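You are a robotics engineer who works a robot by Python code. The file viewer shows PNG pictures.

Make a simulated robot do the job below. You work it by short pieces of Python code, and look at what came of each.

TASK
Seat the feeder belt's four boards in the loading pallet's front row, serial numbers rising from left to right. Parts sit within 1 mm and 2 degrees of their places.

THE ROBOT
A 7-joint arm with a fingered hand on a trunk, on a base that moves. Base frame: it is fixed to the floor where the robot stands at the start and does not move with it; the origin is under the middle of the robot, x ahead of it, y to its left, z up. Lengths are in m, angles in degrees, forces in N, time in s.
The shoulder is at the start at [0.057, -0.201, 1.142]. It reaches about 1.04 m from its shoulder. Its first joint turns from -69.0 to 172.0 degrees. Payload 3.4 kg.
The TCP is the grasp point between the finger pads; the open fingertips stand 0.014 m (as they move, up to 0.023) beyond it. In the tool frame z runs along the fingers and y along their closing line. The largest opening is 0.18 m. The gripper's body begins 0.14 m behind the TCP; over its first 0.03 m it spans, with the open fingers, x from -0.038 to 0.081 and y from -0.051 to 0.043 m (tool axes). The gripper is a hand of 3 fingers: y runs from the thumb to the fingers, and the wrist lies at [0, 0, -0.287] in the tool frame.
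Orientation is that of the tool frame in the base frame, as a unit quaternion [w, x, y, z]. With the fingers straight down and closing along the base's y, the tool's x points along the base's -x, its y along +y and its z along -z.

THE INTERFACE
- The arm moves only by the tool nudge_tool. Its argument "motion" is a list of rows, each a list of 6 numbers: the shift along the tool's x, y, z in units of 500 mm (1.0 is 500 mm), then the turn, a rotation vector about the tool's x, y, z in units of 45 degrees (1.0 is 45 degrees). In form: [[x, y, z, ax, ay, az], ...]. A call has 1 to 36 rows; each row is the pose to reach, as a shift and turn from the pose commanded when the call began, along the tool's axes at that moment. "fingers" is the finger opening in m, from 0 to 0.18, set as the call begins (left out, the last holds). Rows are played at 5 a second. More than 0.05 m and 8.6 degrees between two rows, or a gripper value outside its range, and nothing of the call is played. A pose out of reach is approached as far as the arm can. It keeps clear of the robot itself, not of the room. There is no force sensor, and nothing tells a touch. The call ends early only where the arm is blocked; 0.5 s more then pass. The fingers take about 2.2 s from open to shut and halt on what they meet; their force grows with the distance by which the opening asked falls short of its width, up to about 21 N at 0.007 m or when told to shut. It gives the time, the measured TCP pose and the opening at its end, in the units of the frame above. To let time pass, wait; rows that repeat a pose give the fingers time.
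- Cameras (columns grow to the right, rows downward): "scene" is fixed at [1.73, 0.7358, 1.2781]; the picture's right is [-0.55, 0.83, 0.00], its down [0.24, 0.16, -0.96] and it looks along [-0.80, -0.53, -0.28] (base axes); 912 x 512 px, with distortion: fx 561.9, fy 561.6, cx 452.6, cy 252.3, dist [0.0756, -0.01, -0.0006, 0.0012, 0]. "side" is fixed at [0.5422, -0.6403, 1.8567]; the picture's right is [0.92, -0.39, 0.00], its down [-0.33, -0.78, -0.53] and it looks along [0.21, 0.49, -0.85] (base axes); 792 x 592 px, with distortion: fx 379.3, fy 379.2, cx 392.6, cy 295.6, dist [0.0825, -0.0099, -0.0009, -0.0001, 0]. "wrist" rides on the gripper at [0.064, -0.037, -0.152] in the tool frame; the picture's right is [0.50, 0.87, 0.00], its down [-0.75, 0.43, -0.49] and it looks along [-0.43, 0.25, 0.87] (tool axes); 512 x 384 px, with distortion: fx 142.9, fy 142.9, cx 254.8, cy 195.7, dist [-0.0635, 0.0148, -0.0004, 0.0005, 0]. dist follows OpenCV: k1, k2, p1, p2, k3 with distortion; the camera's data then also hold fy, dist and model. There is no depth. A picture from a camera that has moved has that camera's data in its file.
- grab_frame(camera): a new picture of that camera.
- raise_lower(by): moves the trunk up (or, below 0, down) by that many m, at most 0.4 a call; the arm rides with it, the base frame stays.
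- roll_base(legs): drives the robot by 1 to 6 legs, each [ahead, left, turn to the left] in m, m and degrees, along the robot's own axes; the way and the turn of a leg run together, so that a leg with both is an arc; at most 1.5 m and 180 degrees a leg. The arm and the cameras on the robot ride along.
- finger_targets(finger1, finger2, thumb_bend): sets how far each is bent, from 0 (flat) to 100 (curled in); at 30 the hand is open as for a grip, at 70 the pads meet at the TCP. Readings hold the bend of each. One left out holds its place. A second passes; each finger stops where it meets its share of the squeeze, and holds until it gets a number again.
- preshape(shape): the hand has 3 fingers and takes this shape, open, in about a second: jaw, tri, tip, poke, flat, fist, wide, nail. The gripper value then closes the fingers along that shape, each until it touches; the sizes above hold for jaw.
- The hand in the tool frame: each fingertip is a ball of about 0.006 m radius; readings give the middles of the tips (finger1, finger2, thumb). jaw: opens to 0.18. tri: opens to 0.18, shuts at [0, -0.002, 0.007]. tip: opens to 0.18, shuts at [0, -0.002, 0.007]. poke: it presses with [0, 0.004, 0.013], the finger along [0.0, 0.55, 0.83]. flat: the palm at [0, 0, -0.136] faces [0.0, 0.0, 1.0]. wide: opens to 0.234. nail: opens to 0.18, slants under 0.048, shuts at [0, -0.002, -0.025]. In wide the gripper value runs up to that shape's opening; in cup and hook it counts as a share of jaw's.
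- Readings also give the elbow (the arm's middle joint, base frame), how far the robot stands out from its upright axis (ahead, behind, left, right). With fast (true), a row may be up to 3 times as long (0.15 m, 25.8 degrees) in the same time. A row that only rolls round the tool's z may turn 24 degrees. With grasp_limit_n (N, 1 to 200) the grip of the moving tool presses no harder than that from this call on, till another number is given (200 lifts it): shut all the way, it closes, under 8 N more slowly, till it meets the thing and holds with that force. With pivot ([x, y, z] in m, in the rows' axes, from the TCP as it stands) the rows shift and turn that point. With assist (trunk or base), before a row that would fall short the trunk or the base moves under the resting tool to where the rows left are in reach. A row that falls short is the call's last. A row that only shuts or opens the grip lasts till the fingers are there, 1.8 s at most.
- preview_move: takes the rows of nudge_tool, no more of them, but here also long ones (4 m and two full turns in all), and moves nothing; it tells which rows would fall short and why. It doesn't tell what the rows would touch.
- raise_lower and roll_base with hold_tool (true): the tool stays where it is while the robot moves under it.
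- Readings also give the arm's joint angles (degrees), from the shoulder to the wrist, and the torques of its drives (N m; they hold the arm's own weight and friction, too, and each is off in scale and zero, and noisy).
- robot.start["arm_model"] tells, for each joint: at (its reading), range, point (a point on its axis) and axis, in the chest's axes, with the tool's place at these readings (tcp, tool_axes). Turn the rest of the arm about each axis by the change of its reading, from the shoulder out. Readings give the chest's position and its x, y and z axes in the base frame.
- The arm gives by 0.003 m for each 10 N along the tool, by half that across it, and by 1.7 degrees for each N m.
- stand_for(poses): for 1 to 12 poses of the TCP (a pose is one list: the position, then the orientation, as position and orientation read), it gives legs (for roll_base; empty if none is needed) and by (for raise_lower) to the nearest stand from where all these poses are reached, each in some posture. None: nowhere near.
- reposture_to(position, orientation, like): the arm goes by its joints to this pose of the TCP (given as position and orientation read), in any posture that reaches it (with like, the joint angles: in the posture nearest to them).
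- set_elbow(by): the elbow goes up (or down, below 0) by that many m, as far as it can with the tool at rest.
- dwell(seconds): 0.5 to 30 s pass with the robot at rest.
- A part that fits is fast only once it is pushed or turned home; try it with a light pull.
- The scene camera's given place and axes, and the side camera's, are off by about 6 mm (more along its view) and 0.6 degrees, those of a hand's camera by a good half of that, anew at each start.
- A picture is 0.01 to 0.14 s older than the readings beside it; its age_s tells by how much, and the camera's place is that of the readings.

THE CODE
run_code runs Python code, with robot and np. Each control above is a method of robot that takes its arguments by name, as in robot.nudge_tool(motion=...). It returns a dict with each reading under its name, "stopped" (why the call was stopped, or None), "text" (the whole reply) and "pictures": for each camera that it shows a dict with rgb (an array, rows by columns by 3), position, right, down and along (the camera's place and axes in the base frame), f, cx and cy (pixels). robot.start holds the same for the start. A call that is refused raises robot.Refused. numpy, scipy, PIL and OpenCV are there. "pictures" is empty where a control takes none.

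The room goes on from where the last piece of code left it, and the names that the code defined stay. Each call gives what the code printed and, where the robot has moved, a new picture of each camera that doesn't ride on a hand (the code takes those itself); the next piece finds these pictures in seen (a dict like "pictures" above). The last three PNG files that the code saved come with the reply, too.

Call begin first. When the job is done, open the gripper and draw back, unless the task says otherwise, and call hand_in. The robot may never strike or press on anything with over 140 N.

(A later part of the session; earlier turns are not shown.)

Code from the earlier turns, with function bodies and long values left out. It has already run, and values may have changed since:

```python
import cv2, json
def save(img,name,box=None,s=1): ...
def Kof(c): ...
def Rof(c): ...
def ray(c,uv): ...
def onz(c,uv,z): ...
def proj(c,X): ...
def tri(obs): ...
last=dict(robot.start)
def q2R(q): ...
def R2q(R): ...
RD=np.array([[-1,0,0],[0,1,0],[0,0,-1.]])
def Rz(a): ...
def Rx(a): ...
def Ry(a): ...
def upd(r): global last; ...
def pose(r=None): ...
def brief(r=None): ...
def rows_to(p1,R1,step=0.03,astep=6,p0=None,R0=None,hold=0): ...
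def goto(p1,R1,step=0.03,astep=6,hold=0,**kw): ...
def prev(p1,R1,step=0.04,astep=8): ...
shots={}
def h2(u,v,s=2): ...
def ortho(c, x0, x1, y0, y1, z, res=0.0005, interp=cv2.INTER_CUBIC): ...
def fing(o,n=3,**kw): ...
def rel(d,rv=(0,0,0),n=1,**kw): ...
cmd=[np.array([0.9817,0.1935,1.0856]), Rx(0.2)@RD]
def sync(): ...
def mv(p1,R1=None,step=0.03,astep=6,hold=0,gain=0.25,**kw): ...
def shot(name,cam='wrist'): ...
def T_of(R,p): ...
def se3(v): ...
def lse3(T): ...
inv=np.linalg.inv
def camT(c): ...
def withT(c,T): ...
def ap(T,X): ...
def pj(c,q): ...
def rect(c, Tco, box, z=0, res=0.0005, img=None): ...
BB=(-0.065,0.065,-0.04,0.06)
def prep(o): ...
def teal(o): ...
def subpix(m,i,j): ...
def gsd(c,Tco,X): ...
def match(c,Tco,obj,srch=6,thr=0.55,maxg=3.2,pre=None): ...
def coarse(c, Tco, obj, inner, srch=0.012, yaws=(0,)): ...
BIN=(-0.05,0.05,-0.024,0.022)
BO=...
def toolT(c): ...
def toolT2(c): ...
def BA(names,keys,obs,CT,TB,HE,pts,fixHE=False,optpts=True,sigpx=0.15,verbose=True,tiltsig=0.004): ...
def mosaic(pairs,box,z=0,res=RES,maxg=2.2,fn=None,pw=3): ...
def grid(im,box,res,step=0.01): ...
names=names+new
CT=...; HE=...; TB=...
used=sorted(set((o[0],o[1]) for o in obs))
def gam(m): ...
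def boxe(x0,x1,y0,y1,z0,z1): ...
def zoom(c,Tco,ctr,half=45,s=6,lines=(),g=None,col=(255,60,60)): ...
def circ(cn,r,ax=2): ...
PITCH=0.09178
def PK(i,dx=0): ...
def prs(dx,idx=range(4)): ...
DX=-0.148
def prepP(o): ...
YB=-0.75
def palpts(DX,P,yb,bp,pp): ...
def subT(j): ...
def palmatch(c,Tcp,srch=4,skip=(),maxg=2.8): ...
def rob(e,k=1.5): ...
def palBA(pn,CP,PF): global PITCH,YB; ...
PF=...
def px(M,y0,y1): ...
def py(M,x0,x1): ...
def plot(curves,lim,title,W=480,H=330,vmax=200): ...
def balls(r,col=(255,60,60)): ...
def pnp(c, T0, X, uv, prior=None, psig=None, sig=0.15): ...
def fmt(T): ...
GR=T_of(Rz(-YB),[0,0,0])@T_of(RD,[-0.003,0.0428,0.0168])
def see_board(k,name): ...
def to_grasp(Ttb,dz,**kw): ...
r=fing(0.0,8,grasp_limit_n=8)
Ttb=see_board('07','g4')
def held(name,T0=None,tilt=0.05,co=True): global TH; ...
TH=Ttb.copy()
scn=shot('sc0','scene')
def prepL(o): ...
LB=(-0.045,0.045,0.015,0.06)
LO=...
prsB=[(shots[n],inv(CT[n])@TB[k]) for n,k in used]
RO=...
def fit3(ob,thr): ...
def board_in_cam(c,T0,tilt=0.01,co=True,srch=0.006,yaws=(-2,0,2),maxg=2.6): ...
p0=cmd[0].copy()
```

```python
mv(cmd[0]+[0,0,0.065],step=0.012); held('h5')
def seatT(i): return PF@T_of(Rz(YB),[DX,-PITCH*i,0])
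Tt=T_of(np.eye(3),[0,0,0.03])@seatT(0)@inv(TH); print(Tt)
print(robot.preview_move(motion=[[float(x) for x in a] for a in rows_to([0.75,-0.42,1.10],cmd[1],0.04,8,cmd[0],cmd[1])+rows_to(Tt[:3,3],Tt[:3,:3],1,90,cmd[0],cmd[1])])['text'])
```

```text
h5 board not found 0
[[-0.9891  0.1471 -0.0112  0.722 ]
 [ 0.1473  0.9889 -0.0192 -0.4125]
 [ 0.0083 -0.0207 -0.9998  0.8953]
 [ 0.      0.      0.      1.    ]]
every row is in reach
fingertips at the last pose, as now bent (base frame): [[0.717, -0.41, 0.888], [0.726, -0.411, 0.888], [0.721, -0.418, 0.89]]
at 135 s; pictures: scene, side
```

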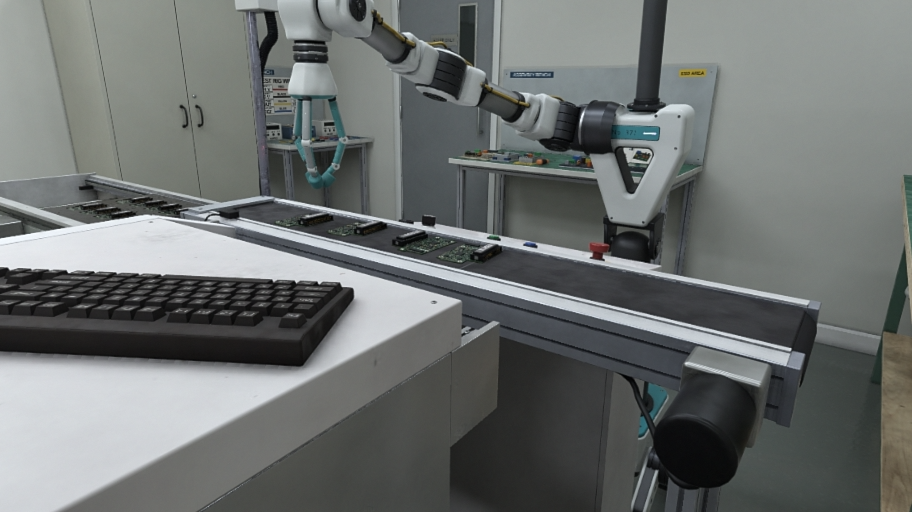

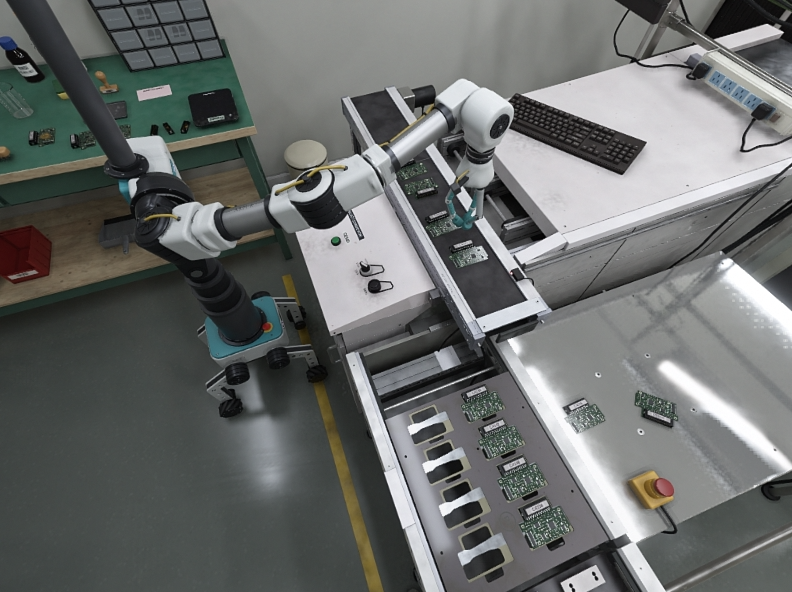

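```python
fing(0.12,6,grasp_limit_n=200)
def relocate(k,name,yaws=(-12,-9,-6,-3,0,3,6,9,12),srch=0.02):
    c=shot(name); Tt=toolT2(c); T0=inv(Tt@HE)@TB[k]
    sc_,T1=coarse(c,T0,BO,BIN,srch=srch,yaws=yaws)
    T,n,e,sd=board_in_cam(c,T1,tilt=0.05,co=False); TB[k]=Tt@HE@T; print(k,'score %.2f'%sc_,n,'%.2f'%e,fmt(TB[k]))
TB0={k:v.copy() for k,v in TB.items()}
relocate('07','r0')
save(shots['r0']['rgb'],'a.png',None,2)
mv([0.975,0.36,1.08],RD,fingers=0.035)
mv([0.975,0.36,1.035],RD,step=0.015,hold=2)
def tool_by_board(k,name):
    c=shot(name); Tt=toolT2(c); T,n,e,sd=board_in_cam(c,inv(Tt@HE)@TB[k],tilt=0.002); return TB[k]@inv(HE@T),n
for z in np.arange(1.029,1.0175,-0.0015):
    mv([cmd[0][0],cmd[0][1],z],step=0.003,hold=1,gain=0)
    Tt,n=tool_by_board('28','t'); tp=np.array(last['fingertips'])
    print('cmd %.4f read %.4f vis %.4f n %d'%(z,last['position'][2],Tt[2,3],n),'tips z',tp[:,2],'r',np.round(np.linalg.norm(tp[:,:2],axis=1),4),last['joint torques'][:4])
    if tp[:,2].mean()<0.0045 or Tt[2,3]-z>0.004: break
scn=shot('sc0','scene'); save(scn['rgb'],'b.png',(470,200,590,290),8)
mv([cmd[0][0],cmd[0][1],1.07],step=0.01,gain=0)
```

```text
07 score 0.83 35 0.06 mm [ 990.33 -117.73 1011.28] deg [ 0.17  0.03 -3.64]
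cmd 1.0290 read 1.0274 vis 1.0276 n 28 tips z [0.0073 0.0065 0.0063] r [0.0236 0.024  0.0243] [21.67, 3.08, 10.32, -3.38]
cmd 1.0275 read 1.0258 vis 1.0265 n 28 tips z [0.0073 0.0065 0.0063] r [0.0236 0.024  0.0243] [21.5, 2.99, 10.26, -3.66]
cmd 1.0260 read 1.0238 vis 1.0253 n 28 tips z [0.0073 0.0065 0.0063] r [0.0236 0.024  0.0243] [21.59, 2.83, 10.3, -3.29]
cmd 1.0245 read 1.0249 vis 1.0238 n 28 tips z [0.0073 0.0065 0.0063] r [0.0236 0.024  0.0243] [21.9, 2.55, 10.38, -3.47]
cmd 1.0230 read 1.0224 vis 1.0226 n 28 tips z [0.0073 0.0065 0.0063] r [0.0236 0.024  0.0243] [21.47, 2.72, 10.3, -3.17]
cmd 1.0215 read 1.0218 vis 1.0219 n 25 tips z [0.007  0.0065 0.0063] r [0.0224 0.024  0.0243] [19.98, 1.61, 9.66, -3.52]
cmd 1.0200 read 1.0218 vis 1.0220 n 26 tips z [0.007  0.0065 0.0071] r [0.0224 0.024  0.0233] [18.38, 1.1, 8.52, -3.15]
cmd 1.0185 read 1.0220 vis 1.0221 n 25 tips z [0.007  0.0072 0.0071] r [0.0224 0.0231 0.0233] [16.79, 0.41, 7.9, -2.47]
at 149 s; pictures: scene, side, a.png, b.png
```

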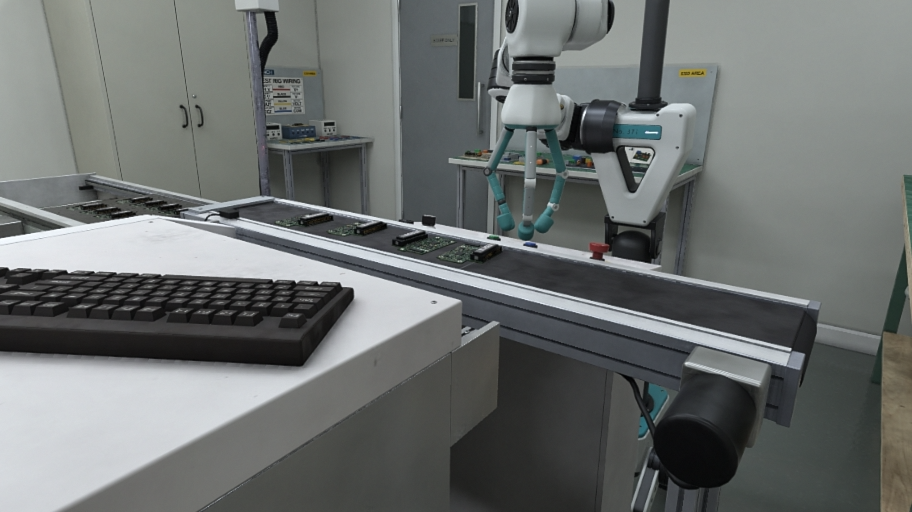

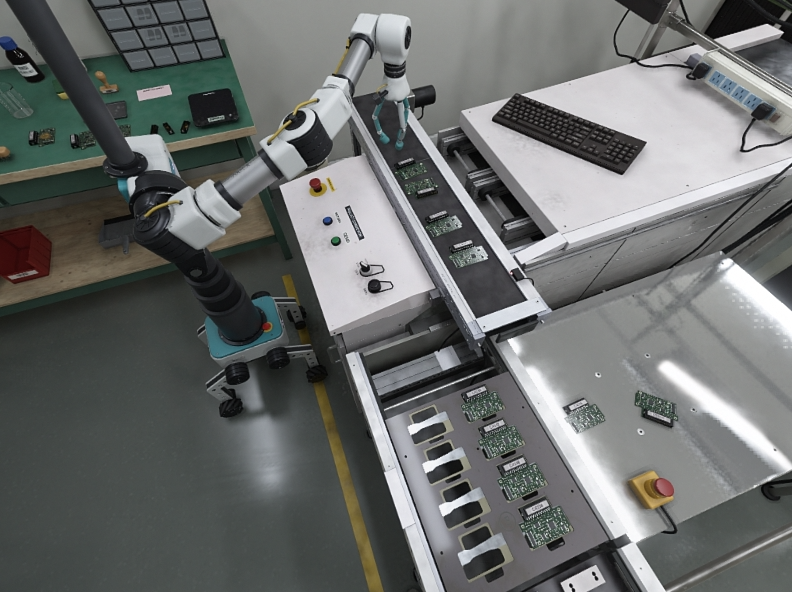

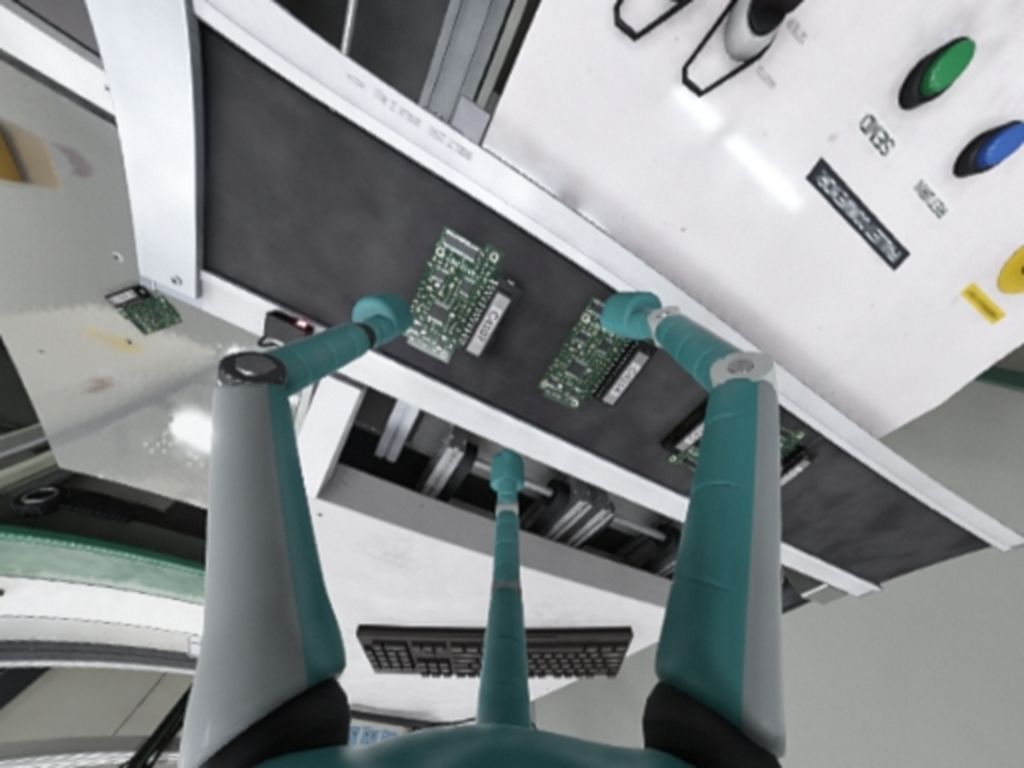

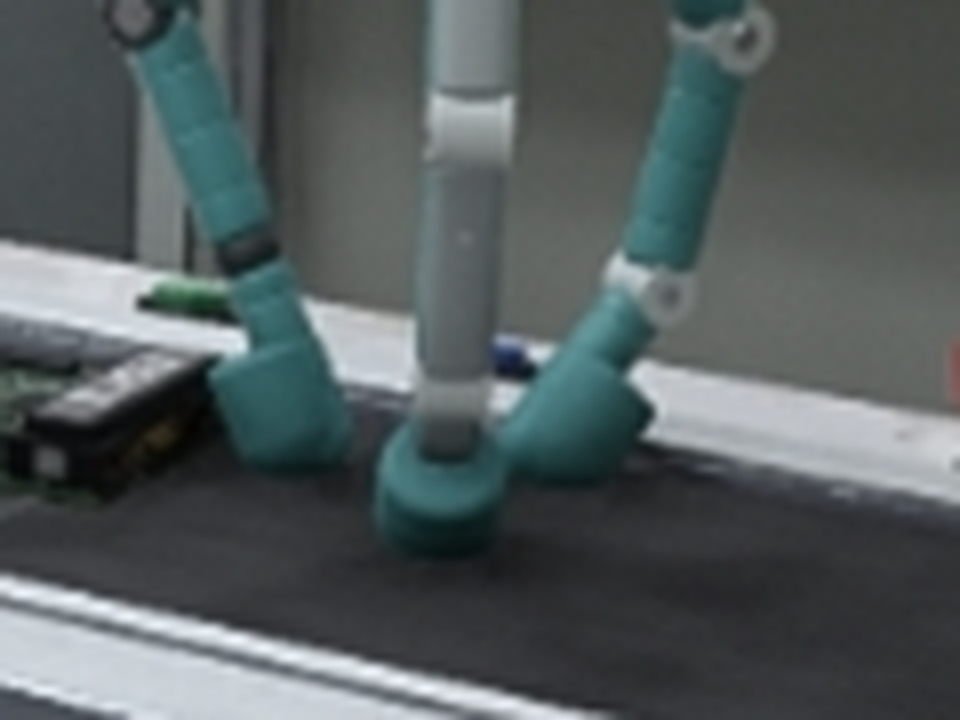

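```python
GR=T_of(Rz(-YB),[0,0,0])@T_of(RD,[-0.003,0.0428,0.0136])
def approach(k):
    Tg=TB[k]@GR; yaw=np.degrees(np.arctan2(*(Tg[:3,:3]@RD.T)[[1,0],0]))
    mv(Tg[:3,3]+[0,0,0.035],Rz(yaw)@RD,fingers=0.048,hold=3)
    Ttb=see_board(k,'g1')
    to_grasp(Ttb,0.007,step=0.008,hold=2)
    Ttb=see_board(k,'g2'); t0=np.array(last['joint torques'])
    to_grasp(Ttb,0.0015,step=0.003,hold=2)
    Ttb=see_board(k,'g3')
    to_grasp(Ttb,0.0,step=0.003,hold=2)
    Ttb=see_board(k,'g4'); print('torque change',np.round(np.array(last['joint torques'])-t0,2),last['fingertips'])
    return Ttb
mv([0.98,-0.05,1.075],RD)
Ttb=approach('07')
save(zoom(shots['g4'],inv(HE),[0,0,0],70,6),'a.png')
```

```text
g1 n 19 e 0.07 board world mm [ 989.94 -118.05 1011.57] deg [ 0.19  0.01 -3.63] | tool off grasp (board frame) mm [-0.35 -1.18 34.97] deg [-0.17  0.02  0.03]
g2 n 21 e 0.07 board world mm [ 990.55 -117.53 1011.2 ] deg [ 0.21 -0.12 -3.56] | tool off grasp (board frame) mm [0.97 0.97 7.12] deg [-0.18  0.13 -0.01]
g3 n 20 e 0.07 board world mm [ 990.14 -117.92 1011.02] deg [ 0.2  -0.09 -3.59] | tool off grasp (board frame) mm [-0.04 -0.21  2.  ] deg [-0.2   0.09 -0.01]
g4 n 19 e 0.06 board world mm [ 990.27 -117.6  1011.05] deg [ 0.2  -0.08 -3.56] | tool off grasp (board frame) mm [-0.42 -0.    0.78] deg [-0.21  0.09  0.  ]
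torque change [-0.62 -1.15 -0.68 -0.67  0.18 -0.12 -0.02] [[0.0257, 0.016, 0.0072], [-0.0266, 0.0149, 0.0066], [0.0001, -0.0295, 0.0073]]
at 157 s; pictures: scene, side, a.png
```

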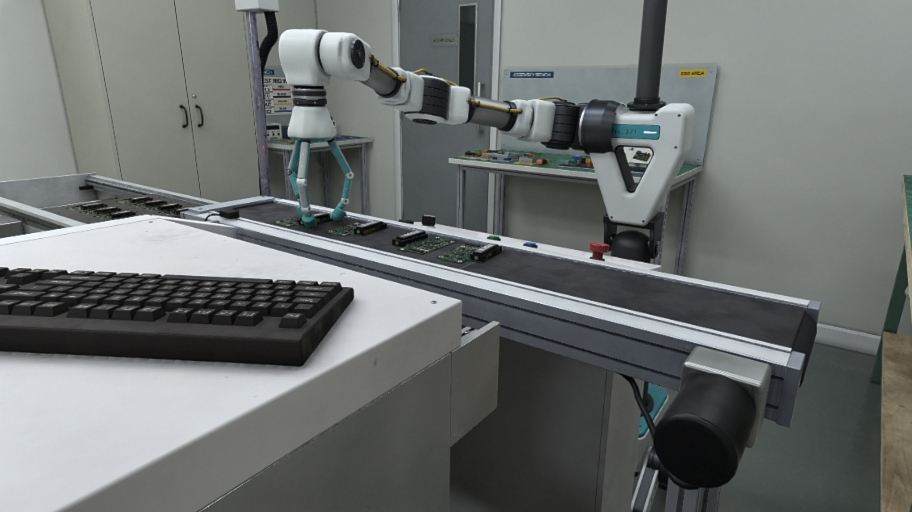

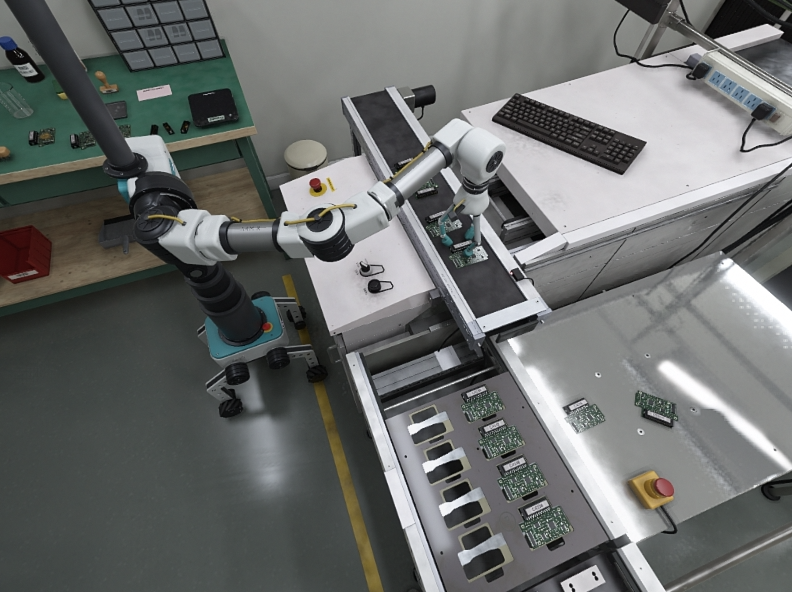

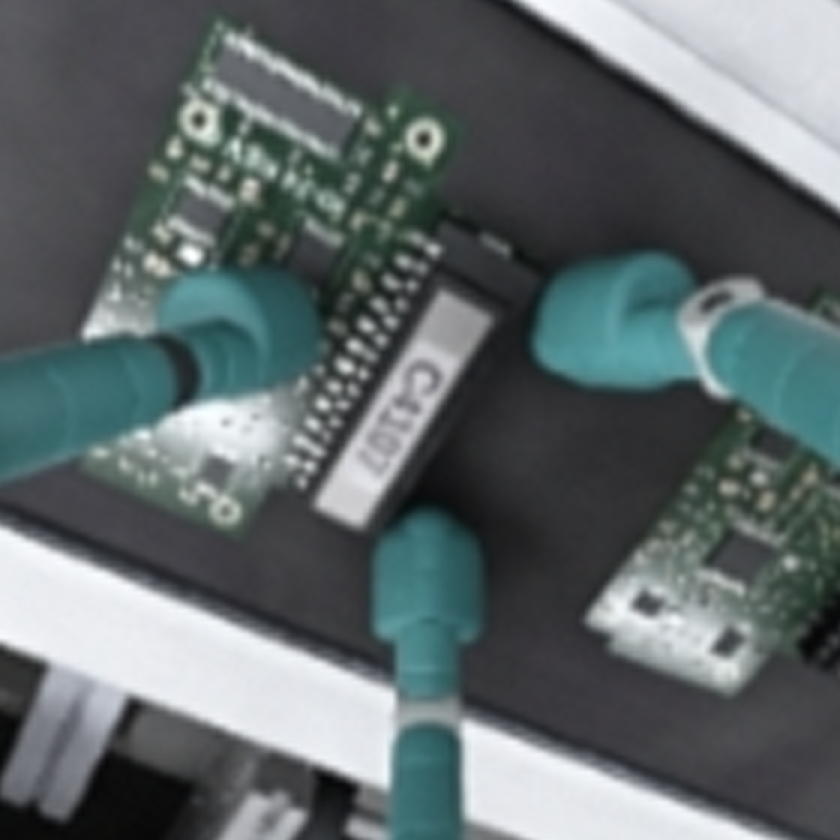

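```python
print(last['joint torques'])
for dz in (-0.0008,0.0016,0.001,-0.001):
    mv(cmd[0]+[0,0,dz],hold=2,gain=0); Ttb=see_board('07','g4'); print(dz,last['joint torques'],last['fingertips'])
```

```text
[20.35, -4.53, 10.13, -1.57, -0.48, -0.11, -0.16]
g4 n 19 e 0.08 board world mm [ 990.15 -118.53 1010.89] deg [ 0.18 -0.1  -3.67] | tool off grasp (board frame) mm [-0.44 -0.38  1.24] deg [-0.3   0.03  0.07]
-0.0008 [19.47, -4.23, 9.37, -1.44, -0.19, -0.13, -0.16] [[0.0257, 0.016, 0.0072], [-0.0266, 0.0149, 0.0066], [-0.0001, -0.03, 0.0084]]
g4 n 19 e 0.06 board world mm [ 990.09 -118.63 1011.52] deg [ 0.2  -0.13 -3.67] | tool off grasp (board frame) mm [-0.43 -0.13  0.94] deg [-0.24  0.11  0.06]
0.0016 [20.5, -2.69, 10.51, -1.12, -0.44, -0.08, -0.16] [[0.0257, 0.016, 0.0072], [-0.0266, 0.0149, 0.0066], [-0.0002, -0.0292, 0.0071]]
g4 n 19 e 0.05 board world mm [ 990.45 -117.71 1011.17] deg [ 0.17 -0.1  -3.57] | tool off grasp (board frame) mm [-0.41 -0.41  1.29] deg [-0.18  0.15  0.03]
0.001 [21.71, -3.02, 11.09, -0.96, -0.63, -0.02, -0.15] [[0.0257, 0.016, 0.0072], [-0.0266, 0.0149, 0.0066], [0.0006, -0.0313, 0.0074]]
g4 n 19 e 0.06 board world mm [ 990.35 -117.7  1010.88] deg [ 0.17 -0.05 -3.55] | tool off grasp (board frame) mm [-0.25 -0.6   1.13] deg [-0.18  0.09 -0.  ]
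-0.001 [21.18, -4.35, 10.47, -1.42, -0.64, -0.08, -0.17] [[0.0257, 0.016, 0.0072], [-0.0266, 0.0149, 0.0066], [0.0006, -0.0313, 0.0074]]
at 161 s; pictures: scene, side
```

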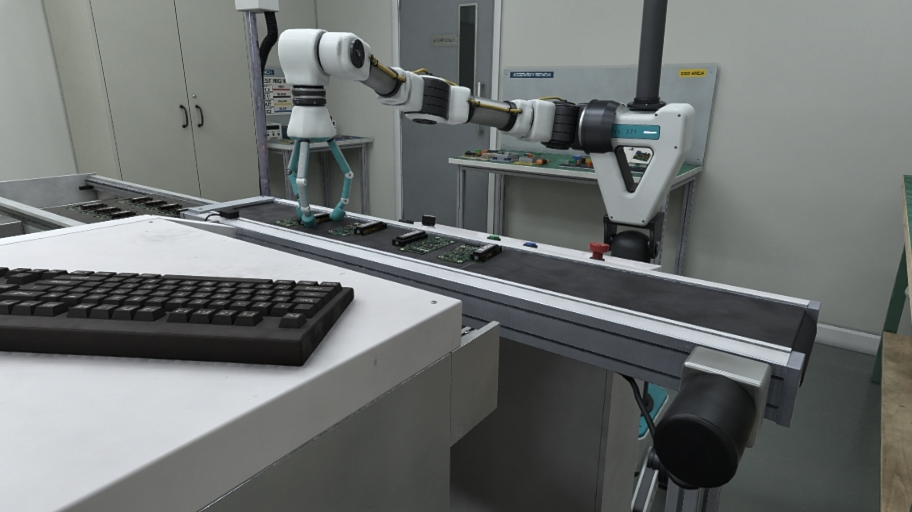

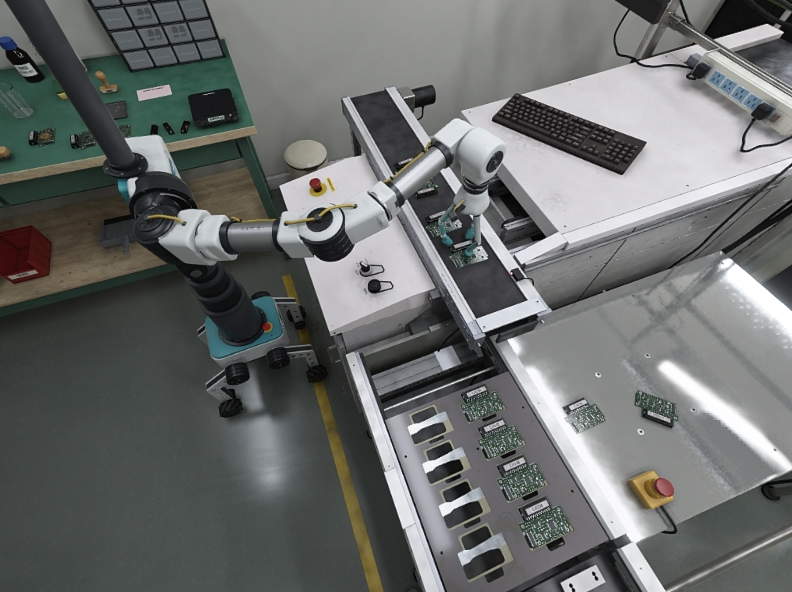

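```python
mv(cmd[0]+[0,0,0.0005],hold=1,gain=0)
for o in (0.037,0.033,0.029):
    fing(o,5); Ttb=see_board('07','g5'); print(o,last['opening'],last['fingertips'],last['joint torques'][:4])
save(zoom(shots['g5'],inv(HE),[0,0,0],70,6),'a.png')
```

```text
g5 n 18 e 0.06 board world mm [ 990.32 -118.2  1010.97] deg [ 0.17 -0.07 -3.63] | tool off grasp (board frame) mm [-0.23 -0.06  1.13] deg [-0.18  0.12  0.08]
0.037 0.0384 [[0.0222, 0.013, 0.0073], [-0.0216, 0.0132, 0.0074], [-0.0005, -0.0248, 0.0065]] [20.96, -2.98, 10.7, -0.88]
g5 n 18 e 0.06 board world mm [ 990.29 -118.84 1011.22] deg [ 0.2  -0.05 -3.5 ] | tool off grasp (board frame) mm [-0.31  0.54  0.73] deg [-0.21  0.1  -0.05]
0.033 0.0338 [[0.021, 0.0114, 0.0079], [-0.0202, 0.0108, 0.0074], [0.0005, -0.0229, 0.007]] [21.08, -3.22, 11.11, -0.9]
g5 n 19 e 0.06 board world mm [ 990.24 -118.7  1011.44] deg [ 0.21 -0.03 -3.7 ] | tool off grasp (board frame) mm [-0.2   0.46  0.66] deg [-0.22  0.07  0.15]
0.029 0.0264 [[0.0107, 0.0091, 0.0066], [-0.0112, 0.0085, 0.0059], [0.0001, -0.0213, 0.0062]] [21.28, -4.16, 10.7, -1.57]
at 166 s; pictures: scene, side, a.png
```

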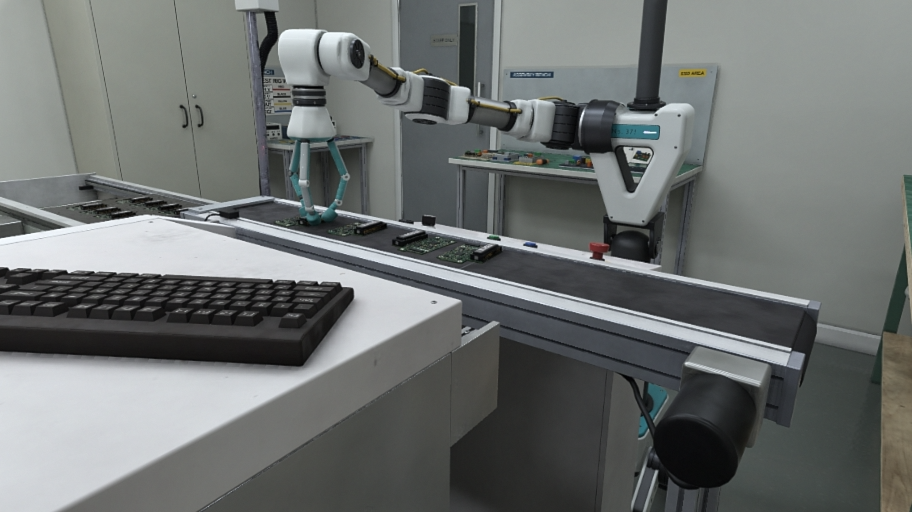

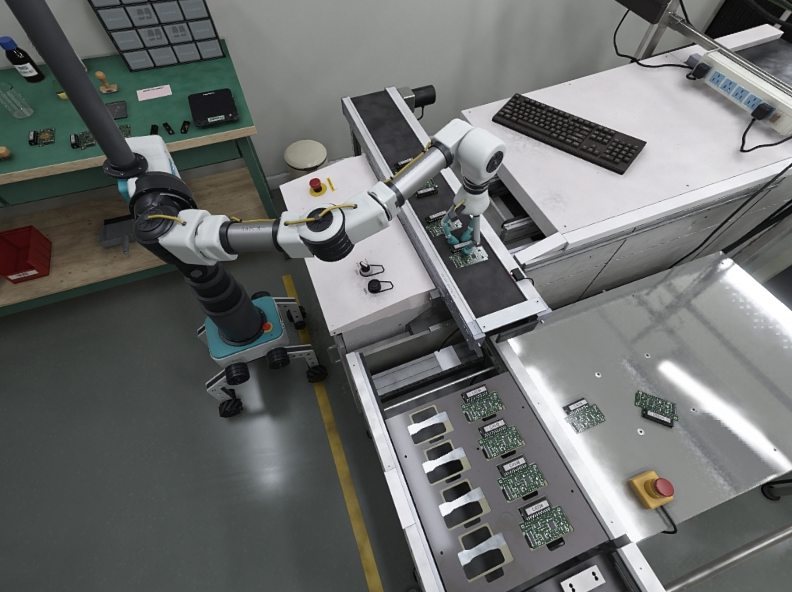

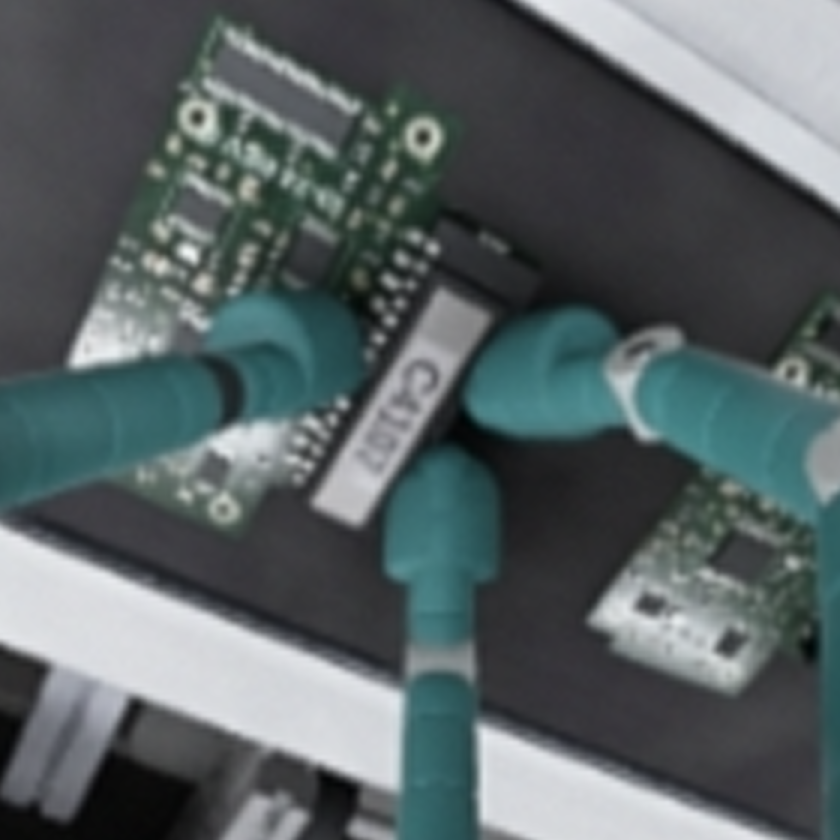

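```python
TH=Ttb.copy(); held('h0')
for dz in (0.004,0.004):
    mv(cmd[0]+[0,0,dz],step=0.002,hold=2,gain=0); held('h1',co=False); print(last['fingertips'])
p0=cmd[0].copy()
for k in range(3):
    mv(p0+[0,0,0.008],step=0.012,gain=0); mv(p0,step=0.012,gain=0); held('h2',co=False); print(last['fingertips'])
save(zoom(shots['h2'],inv(HE),[0,0,0],70,6),'a.png')
scn=shot('sc0','scene'); save(scn['rgb'],'b.png',(265,175,355,240),10)
```

```text
h0 n 19 e 0.04 board vs nominal grasp mm [ 0.24 -0.46 -0.78] deg [ 0.52 -0.2  -0.11] sd [0.1  0.05 0.27 0.44 0.29 0.09] open 0.0264
h1 n 19 e 0.06 board vs nominal grasp mm [-0.08 -0.08 -3.14] deg [ 2.71 -0.27 -0.59] sd [0.1  0.06 0.28 0.43 0.3  0.09] open 0.0284
[[0.0164, 0.0099, 0.0067], [-0.0163, 0.0104, 0.0069], [0.001, -0.0225, 0.0075]]
h1 n 18 e 0.08 board vs nominal grasp mm [ 0.24  0.11 -3.2 ] deg [ 3.02 -0.19  0.06] sd [0.1  0.06 0.28 0.45 0.3  0.1 ] open 0.0282
[[0.0164, 0.0099, 0.0067], [-0.0163, 0.0104, 0.0069], [0.001, -0.0225, 0.0075]]
h2 n 18 e 0.07 board vs nominal grasp mm [ 0.23  0.12 -3.2 ] deg [ 3.06 -0.17  0.09] sd [0.1  0.06 0.28 0.45 0.3  0.1 ] open 0.0282
[[0.0161, 0.0103, 0.0069], [-0.0163, 0.0104, 0.0069], [0.001, -0.0225, 0.0075]]
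h2 n 19 e 0.08 board vs nominal grasp mm [ 0.24  0.15 -3.24] deg [ 3.13 -0.14  0.1 ] sd [0.1  0.06 0.28 0.46 0.3  0.1 ] open 0.0282
[[0.0161, 0.0103, 0.0069], [-0.0163, 0.0104, 0.0069], [0.001, -0.0225, 0.0075]]
h2 n 18 e 0.07 board vs nominal grasp mm [ 0.23  0.15 -3.23] deg [ 3.17 -0.1   0.12] sd [0.1  0.06 0.28 0.45 0.3  0.1 ] open 0.0282
[[0.0161, 0.0103, 0.0069], [-0.0163, 0.0104, 0.0069], [0.001, -0.0225, 0.0075]]
at 173 s; pictures: scene, side, a.png, b.png
```

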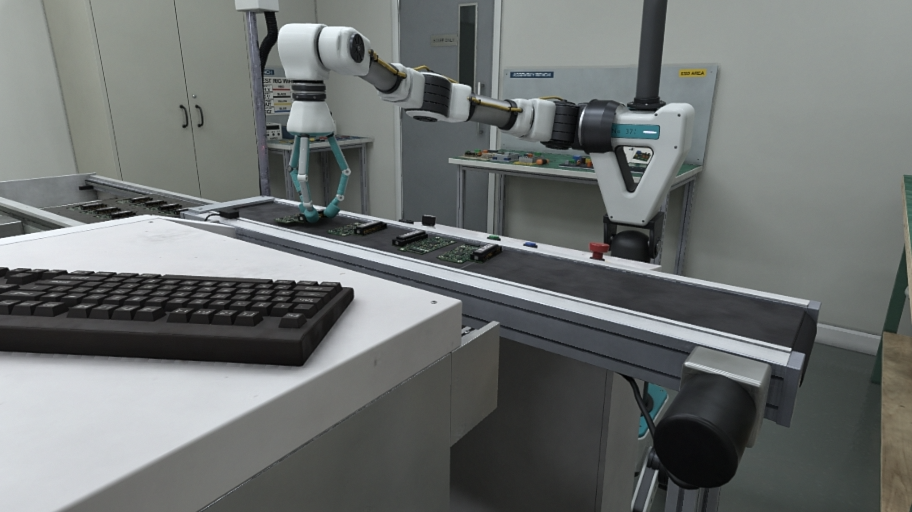

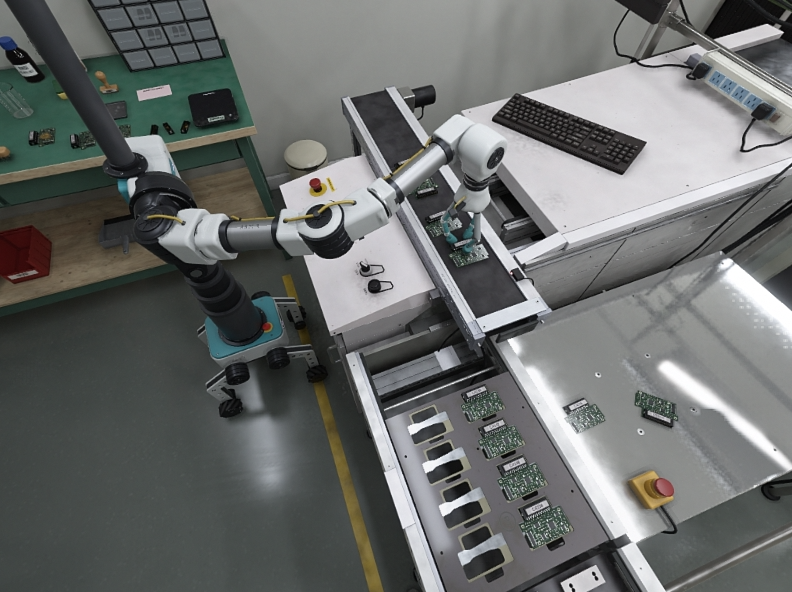

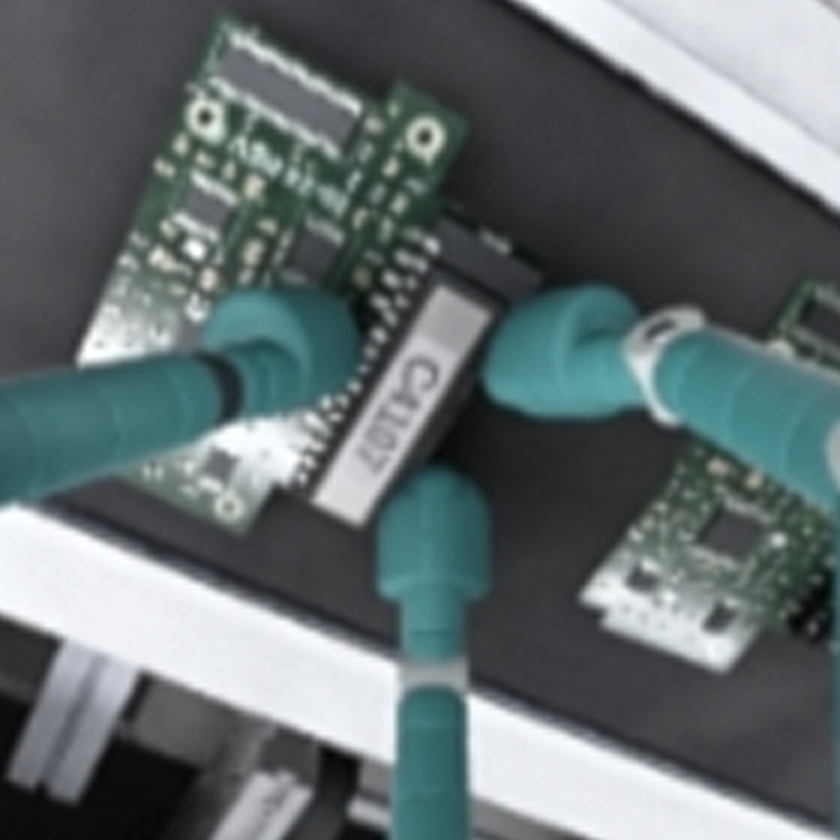

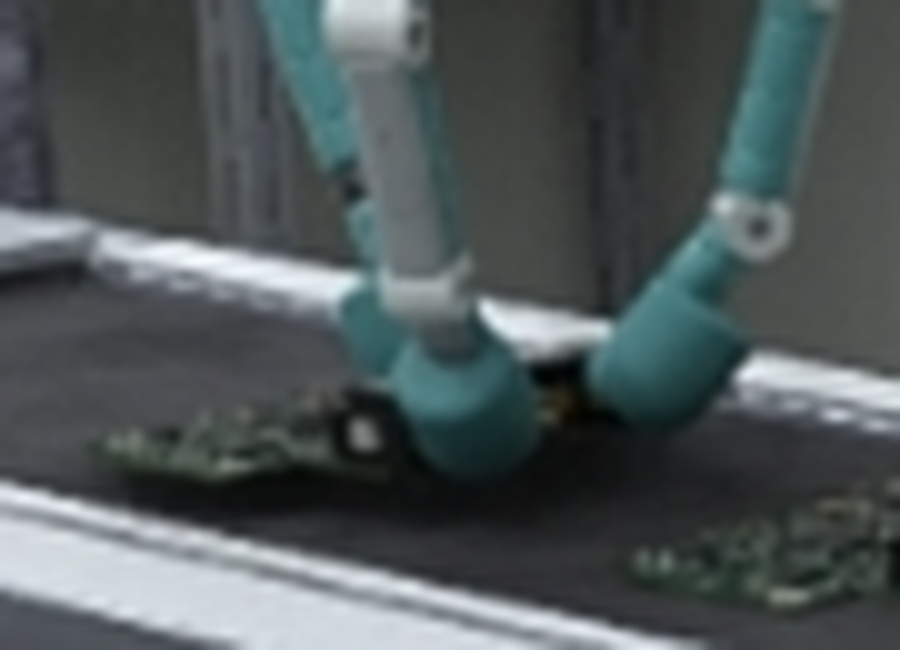

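```python
# belt height from the seam line
for z in (-0.005,-0.004,-0.003,-0.002,-0.001):
    M=mosaic([(shots[n],inv(CT[n])@TB0['28']) for n in names],(0.037,0.055,0.026,0.042),z,0.0002,maxg=2.5,pw=1).mean(2)
    print(z,np.round(np.mean(M.max(1)-np.median(M,1)),2))
mv(cmd[0]-[0,0,0.005],step=0.002,hold=2,gain=0); held('h1',co=False)
mv(cmd[0]-[0,0,0.003],step=0.002,hold=2,gain=0); held('h1',co=False); print(last['fingertips'],last['joint torques'][:4])
fing(0.034,5); held('h1',co=False); print(last['fingertips'],last['joint torques'][:4])
for k in range(3):
    mv(cmd[0]-[0,0,0.0008],hold=2,gain=0); Ttb=see_board('07','g5'); print(last['fingertips'],last['joint torques'][:4])
```

```text
-0.005 19.03
-0.004 22.27
-0.003 24.87
-0.002 25.63
-0.001 24.6
h1 n 18 e 0.07 board vs nominal grasp mm [ 0.3   0.02 -2.96] deg [ 2.38 -0.33  0.06] sd [0.1  0.06 0.28 0.44 0.3  0.09] open 0.0282
h1 n 18 e 0.06 board vs nominal grasp mm [ 0.41 -0.19 -1.67] deg [ 0.71 -0.3   0.33] sd [0.1  0.05 0.27 0.43 0.29 0.09] open 0.0282
[[0.0161, 0.0103, 0.0069], [-0.0161, 0.0104, 0.007], [0.001, -0.0225, 0.0075]] [21.3, -3.06, 10.76, -1.73]
h1 n 18 e 0.05 board vs nominal grasp mm [ 0.45 -0.44 -1.82] deg [ 0.24 -0.38  0.19] sd [0.1  0.05 0.27 0.45 0.29 0.09] open 0.0337
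[[0.0209, 0.011, 0.0068], [-0.0202, 0.0122, 0.007], [-0.0005, -0.0245, 0.0079]] [21.19, -4.09, 10.87, -1.23]
g5 n 18 e 0.06 board world mm [ 990.45 -118.38 1011.62] deg [ 0.21 -0.07 -3.43] | tool off grasp (board frame) mm [-0.39  1.22  1.27] deg [-0.2   0.1  -0.16]
[[0.0192, 0.0108, 0.008], [-0.0202, 0.0122, 0.007], [-0.0002, -0.0228, 0.0084]] [20.96, -4.71, 10.05, -1.49]
g5 n 18 e 0.05 board world mm [ 990.47 -118.37 1011.14] deg [ 0.18 -0.07 -3.48] | tool off grasp (board frame) mm [-0.39  1.    1.4 ] deg [-0.23  0.06 -0.11]
[[0.0192, 0.0108, 0.008], [-0.0202, 0.0122, 0.007], [-0.0002, -0.0228, 0.0084]] [19.63, -4.4, 10.0, -1.41]
g5 n 18 e 0.06 board world mm [ 990.39 -118.36 1011.03] deg [ 0.22 -0.08 -3.45] | tool off grasp (board frame) mm [-0.38  1.1   1.04] deg [-0.27  0.11 -0.13]
[[0.0192, 0.0108, 0.008], [-0.0202, 0.0122, 0.007], [0.0, -0.0225, 0.0073]] [19.61, -2.81, 9.98, -1.31]
at 180 s; pictures: scene, side
```

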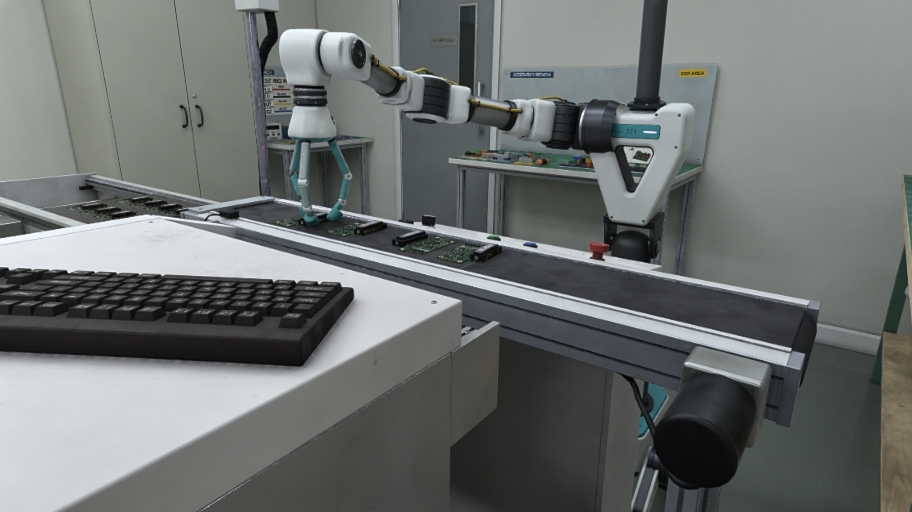

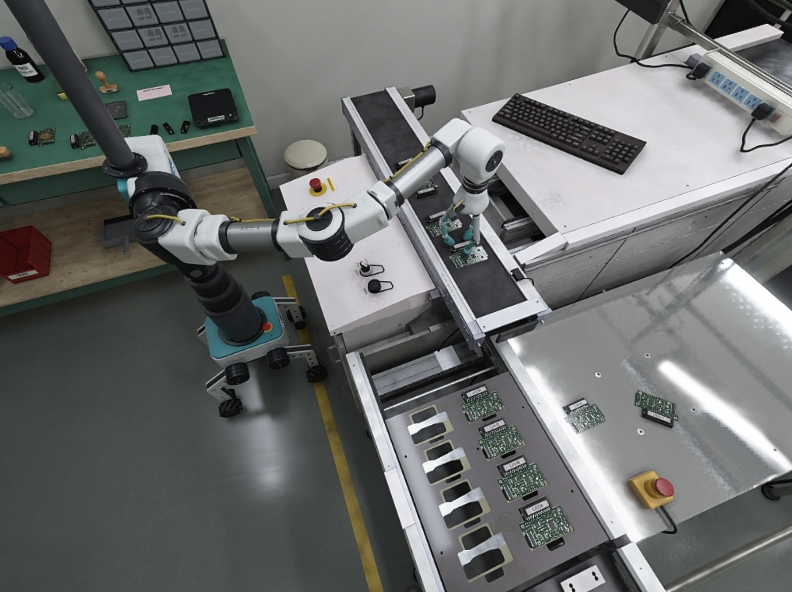

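```python
GR0=T_of(Rz(-YB),[0,0,0])@T_of(RD,[-0.003,0.0428,0.0168])
def ballsB(Ttb,tips): return np.round(ap(T_of(Rz(YB),[0,0,0])@inv(Ttb),np.array(tips))*1000,1).tolist()
def Tfrom(G,mm,deg): return inv(G)@se3(np.r_[np.array(mm)/1000,np.radians(deg)])
print('first closed',ballsB(Tfrom(GR0,[0.47,-2.09,0.42],[0.3,-0.12,5.0]),[[0.0087, 0.0066, 0.0055], [-0.0025, 0.006, 0.0076], [-0.0004, -0.0221, 0.0078]]))
print('first lifted',ballsB(Tfrom(GR0,[1.4,-2.56,0.63],[1.2,-0.6,6.5]),[[0.0101, 0.0045, 0.0047], [-0.0024, 0.0064, 0.0064], [-0.0007, -0.0233, 0.0072]]))
print('2nd peak',ballsB(Tfrom(GR,[0.24,-0.46,-0.78],[0.3,-0.2,-0.1]),[[0.0107, 0.0091, 0.0066], [-0.0112, 0.0085, 0.0059], [0.0001, -0.0213, 0.0062]]))
print('2nd light',ballsB(Tfrom(GR,[0.23,0.15,-3.23],[3.1,-0.1,0.1]),[[0.0161, 0.0103, 0.0069], [-0.0163, 0.0104, 0.0069], [0.001, -0.0225, 0.0075]]))
print('now',ballsB(Ttb,last['fingertips']))
# side profile of the connector from the scene camera and oblique wrist views
def vrect(c,Tco,axis,val,r0,r1,z0,z1,res=0.0001):
    A,Z=np.meshgrid(np.arange(r1,r0,-res),np.arange(z1,z0,-res))
    X=np.c_[np.full(A.size,val),A.ravel(),Z.ravel()] if axis=='x' else np.c_[A.ravel(),np.full(A.size,val),Z.ravel()]
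    uv=pj(c,ap(Tco,X)).astype(np.float32)
    return cv2.remap(c['rgb'],uv[:,0].reshape(A.shape),uv[:,1].reshape(A.shape),cv2.INTER_CUBIC)
out=[]
for side,val in ((1,0.048),(-1,0.0265)):
    cand=[]
    for c,T in prsB:
        o=inv(T)[:3,3]; ang=np.degrees(np.arctan2(side*(o[1]-val),o[2]))
        if ang>28 and gsd(c,T,np.array([0,val,0]))<2.6: cand.append((ang,c,T))
    print(side,[int(a) for a,_,_ in cand])
    M=np.median([vrect(c,T@T_of(Rz(-YB),[0,0,0]),'y',val,-0.045,0.04,-0.006,0.020) for a,c,T in cand],axis=0)
    im=np.ascontiguousarray((255*np.clip(M/110,0,1)).astype(np.uint8))
    for z in range(-4,20,2): cv2.line(im,(0,200-z*10),(15,200-z*10),(255,255,0)); cv2.putText(im,str(z),(18,204-z*10),0,0.4,(255,255,0))
    out.append(im)
save(np.vstack(out),'a.png',None,1.4)
```

```text
first closed [[-7.6, 52.4, 10.6], [3.5, 50.8, 8.5], [-1.0, 23.0, 8.5]]
first lifted [[-8.6, 51.4, 10.5], [4.0, 51.9, 8.7], [-1.0, 22.5, 8.5]]
2nd peak [[-14.0, 52.4, 7.6], [7.9, 51.8, 8.2], [-3.3, 22.0, 8.1]]
2nd light [[-19.2, 53.4, 7.1], [13.2, 53.5, 7.0], [-4.2, 20.6, 8.2]]
now [[-22.4, 54.8, 6.4], [17.0, 56.1, 7.3], [-3.3, 21.4, 7.3]]
1 [30, 34, 41, 31, 38, 28, 31, 39, 36, 34]
-1 [32, 48, 35, 30, 30, 43, 36, 29, 32, 44]
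at 180 s; pictures: a.png
```

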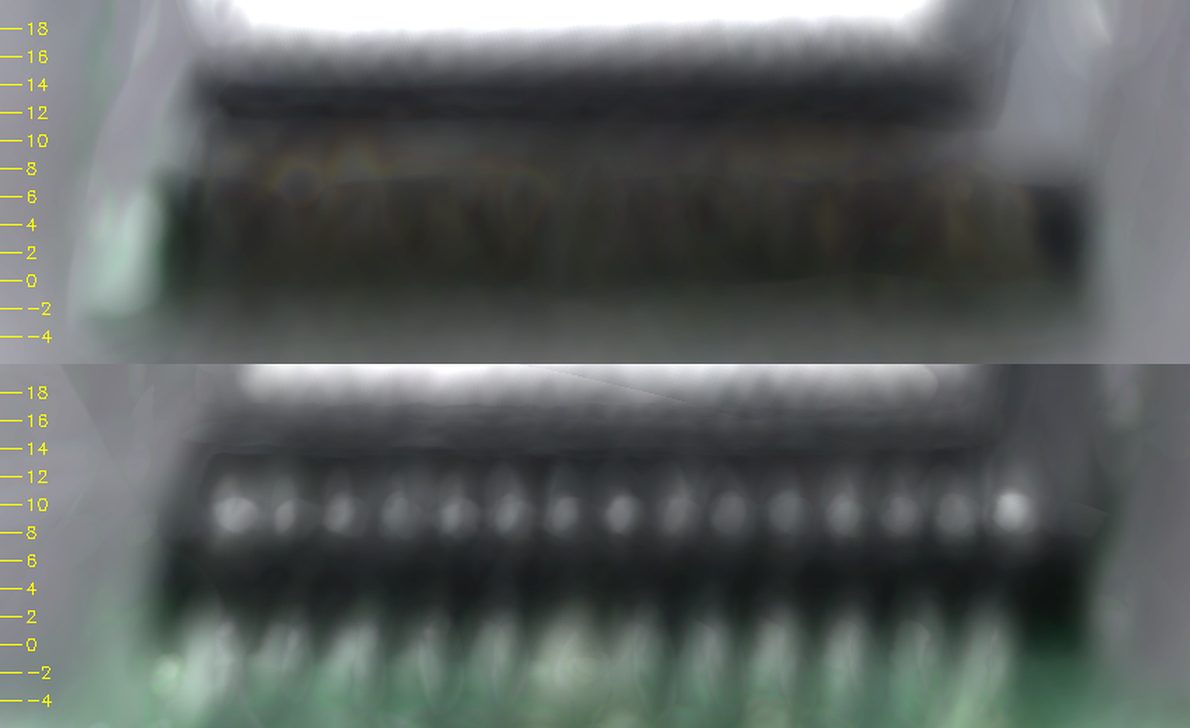

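```python
def mkGR(z=0.0147,lean=-4.0,y=0.0428):
    piv=np.array([0,y-0.0223,z-0.007])
    return T_of(Rz(-YB),[0,0,0])@T_of(np.eye(3),piv)@T_of(Rx(lean),[0,0,0])@T_of(np.eye(3),-piv)@T_of(RD,[-0.003,y,z])
GR=mkGR(y=0.0434)
def level(T):
    R=T[:3,:3]; return T_of(Rz(np.degrees(np.arctan2(R[1,0],R[0,0]))),T[:3,3])
def to_grasp(Ttb,dz,**kw):
    Tn=level(T_of(cmd[1],cmd[0])@Ttb)@T_of(np.eye(3),[0,0,dz])@GR
    return mv(Tn[:3,3],Tn[:3,:3],gain=0,**kw)
def see_board(k,name):
    c=shot(name); Tt=toolT2(c); T,n,e,sd=board_in_cam(c,inv(Tt@HE)@TB[k],tilt=0.003)
    Ttb=HE@T
    print(name,'n',n,'e %.2f'%e,'board',fmt(Tt@Ttb),'| tool off',fmt(inv(Ttb)@inv(GR)),'balls',ballsB(Ttb,last['fingertips']))
    return Ttb
mv(cmd[0]+[0,0,0.004],hold=2,gain=0); fing(0.042,4)
Ttb=see_board('07','g1'); to_grasp(Ttb,0.002,astep=2,hold=2)
Ttb=see_board('07','g2'); to_grasp(Ttb,0.0,hold=2)
Ttb=see_board('07','g3'); print(last['joint torques'])
for o in (0.036,0.024):
    fing(o,6); Ttb=see_board('07','g5'); print(o,last['opening'],last['fingertips'],last['joint torques'][:4])
upd(robot.dwell(seconds=1.5)); Ttb=see_board('07','g5'); print(last['opening'])
save(zoom(shots['g5'],inv(HE),[0,0,0],70,6),'a.png')
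```

```text
g1 n 21 e 0.09 board mm [ 990.23 -117.85 1010.93] deg [ 0.2  -0.07 -3.47] | tool off mm [0.75 0.98 0.83] deg [ 3.86  0.16 -0.11] balls [[-25.7, 56.9, 8.9], [21.3, 58.3, 9.9], [-2.6, 16.5, 9.3]]
g2 n 18 e 0.09 board mm [ 990.07 -117.73 1011.45] deg [ 0.18 -0.07 -3.39] | tool off mm [ 0.08 -0.77  1.23] deg [-0.26  0.08 -0.04] balls [[-26.5, 55.5, 5.3], [20.5, 57.1, 6.2], [-3.3, 15.3, 8.6]]
g3 n 19 e 0.08 board mm [ 989.26 -118.33 1011.82] deg [ 0.19 -0.12 -3.39] | tool off mm [ 0.02  0.07 -0.08] deg [-0.27  0.17 -0.04] balls [[-26.5, 56.3, 4.0], [20.5, 57.9, 4.8], [-3.3, 16.2, 7.3]]
[21.27, -4.19, 11.12, -1.52, -0.73, -0.06, -0.15]
g5 n 18 e 0.08 board mm [ 989.25 -118.13 1011.83] deg [ 0.18 -0.08 -3.44] | tool off mm [ 0.01 -0.13 -0.02] deg [-0.25  0.12  0.01] balls [[-23.7, 54.7, 4.9], [18.4, 56.0, 4.3], [-3.4, 18.8, 8.1]]
0.036 0.0369 [[0.0207, 0.0115, 0.0072], [-0.0214, 0.0128, 0.0076], [0.0004, -0.0245, 0.0067]] [21.51, -3.58, 11.11, -1.6]
g5 n 20 e 0.07 board mm [ 989.23 -117.57 1011.81] deg [ 0.19 -0.06 -3.79] | tool off mm [ 0.15 -0.62  0.24] deg [-0.27  0.1   0.36] balls [[-11.6, 53.2, 8.0], [8.1, 53.0, 7.2], [-2.7, 22.0, 7.7]]
0.024 0.0245 [[0.0084, 0.0104, 0.0044], [-0.0113, 0.0101, 0.0052], [-0.0003, -0.0208, 0.007]] [21.28, -4.14, 10.81, -1.79]
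g5 n 19 e 0.08 board mm [ 989.24 -117.58 1011.83] deg [ 0.18 -0.06 -3.89] | tool off mm [ 0.   -0.62  0.18] deg [-0.25  0.1   0.47] balls [[-12.4, 51.3, 7.4], [6.5, 52.3, 6.9], [-4.1, 23.5, 8.2]]
0.0251
at 189 s; pictures: scene, side, a.png
```

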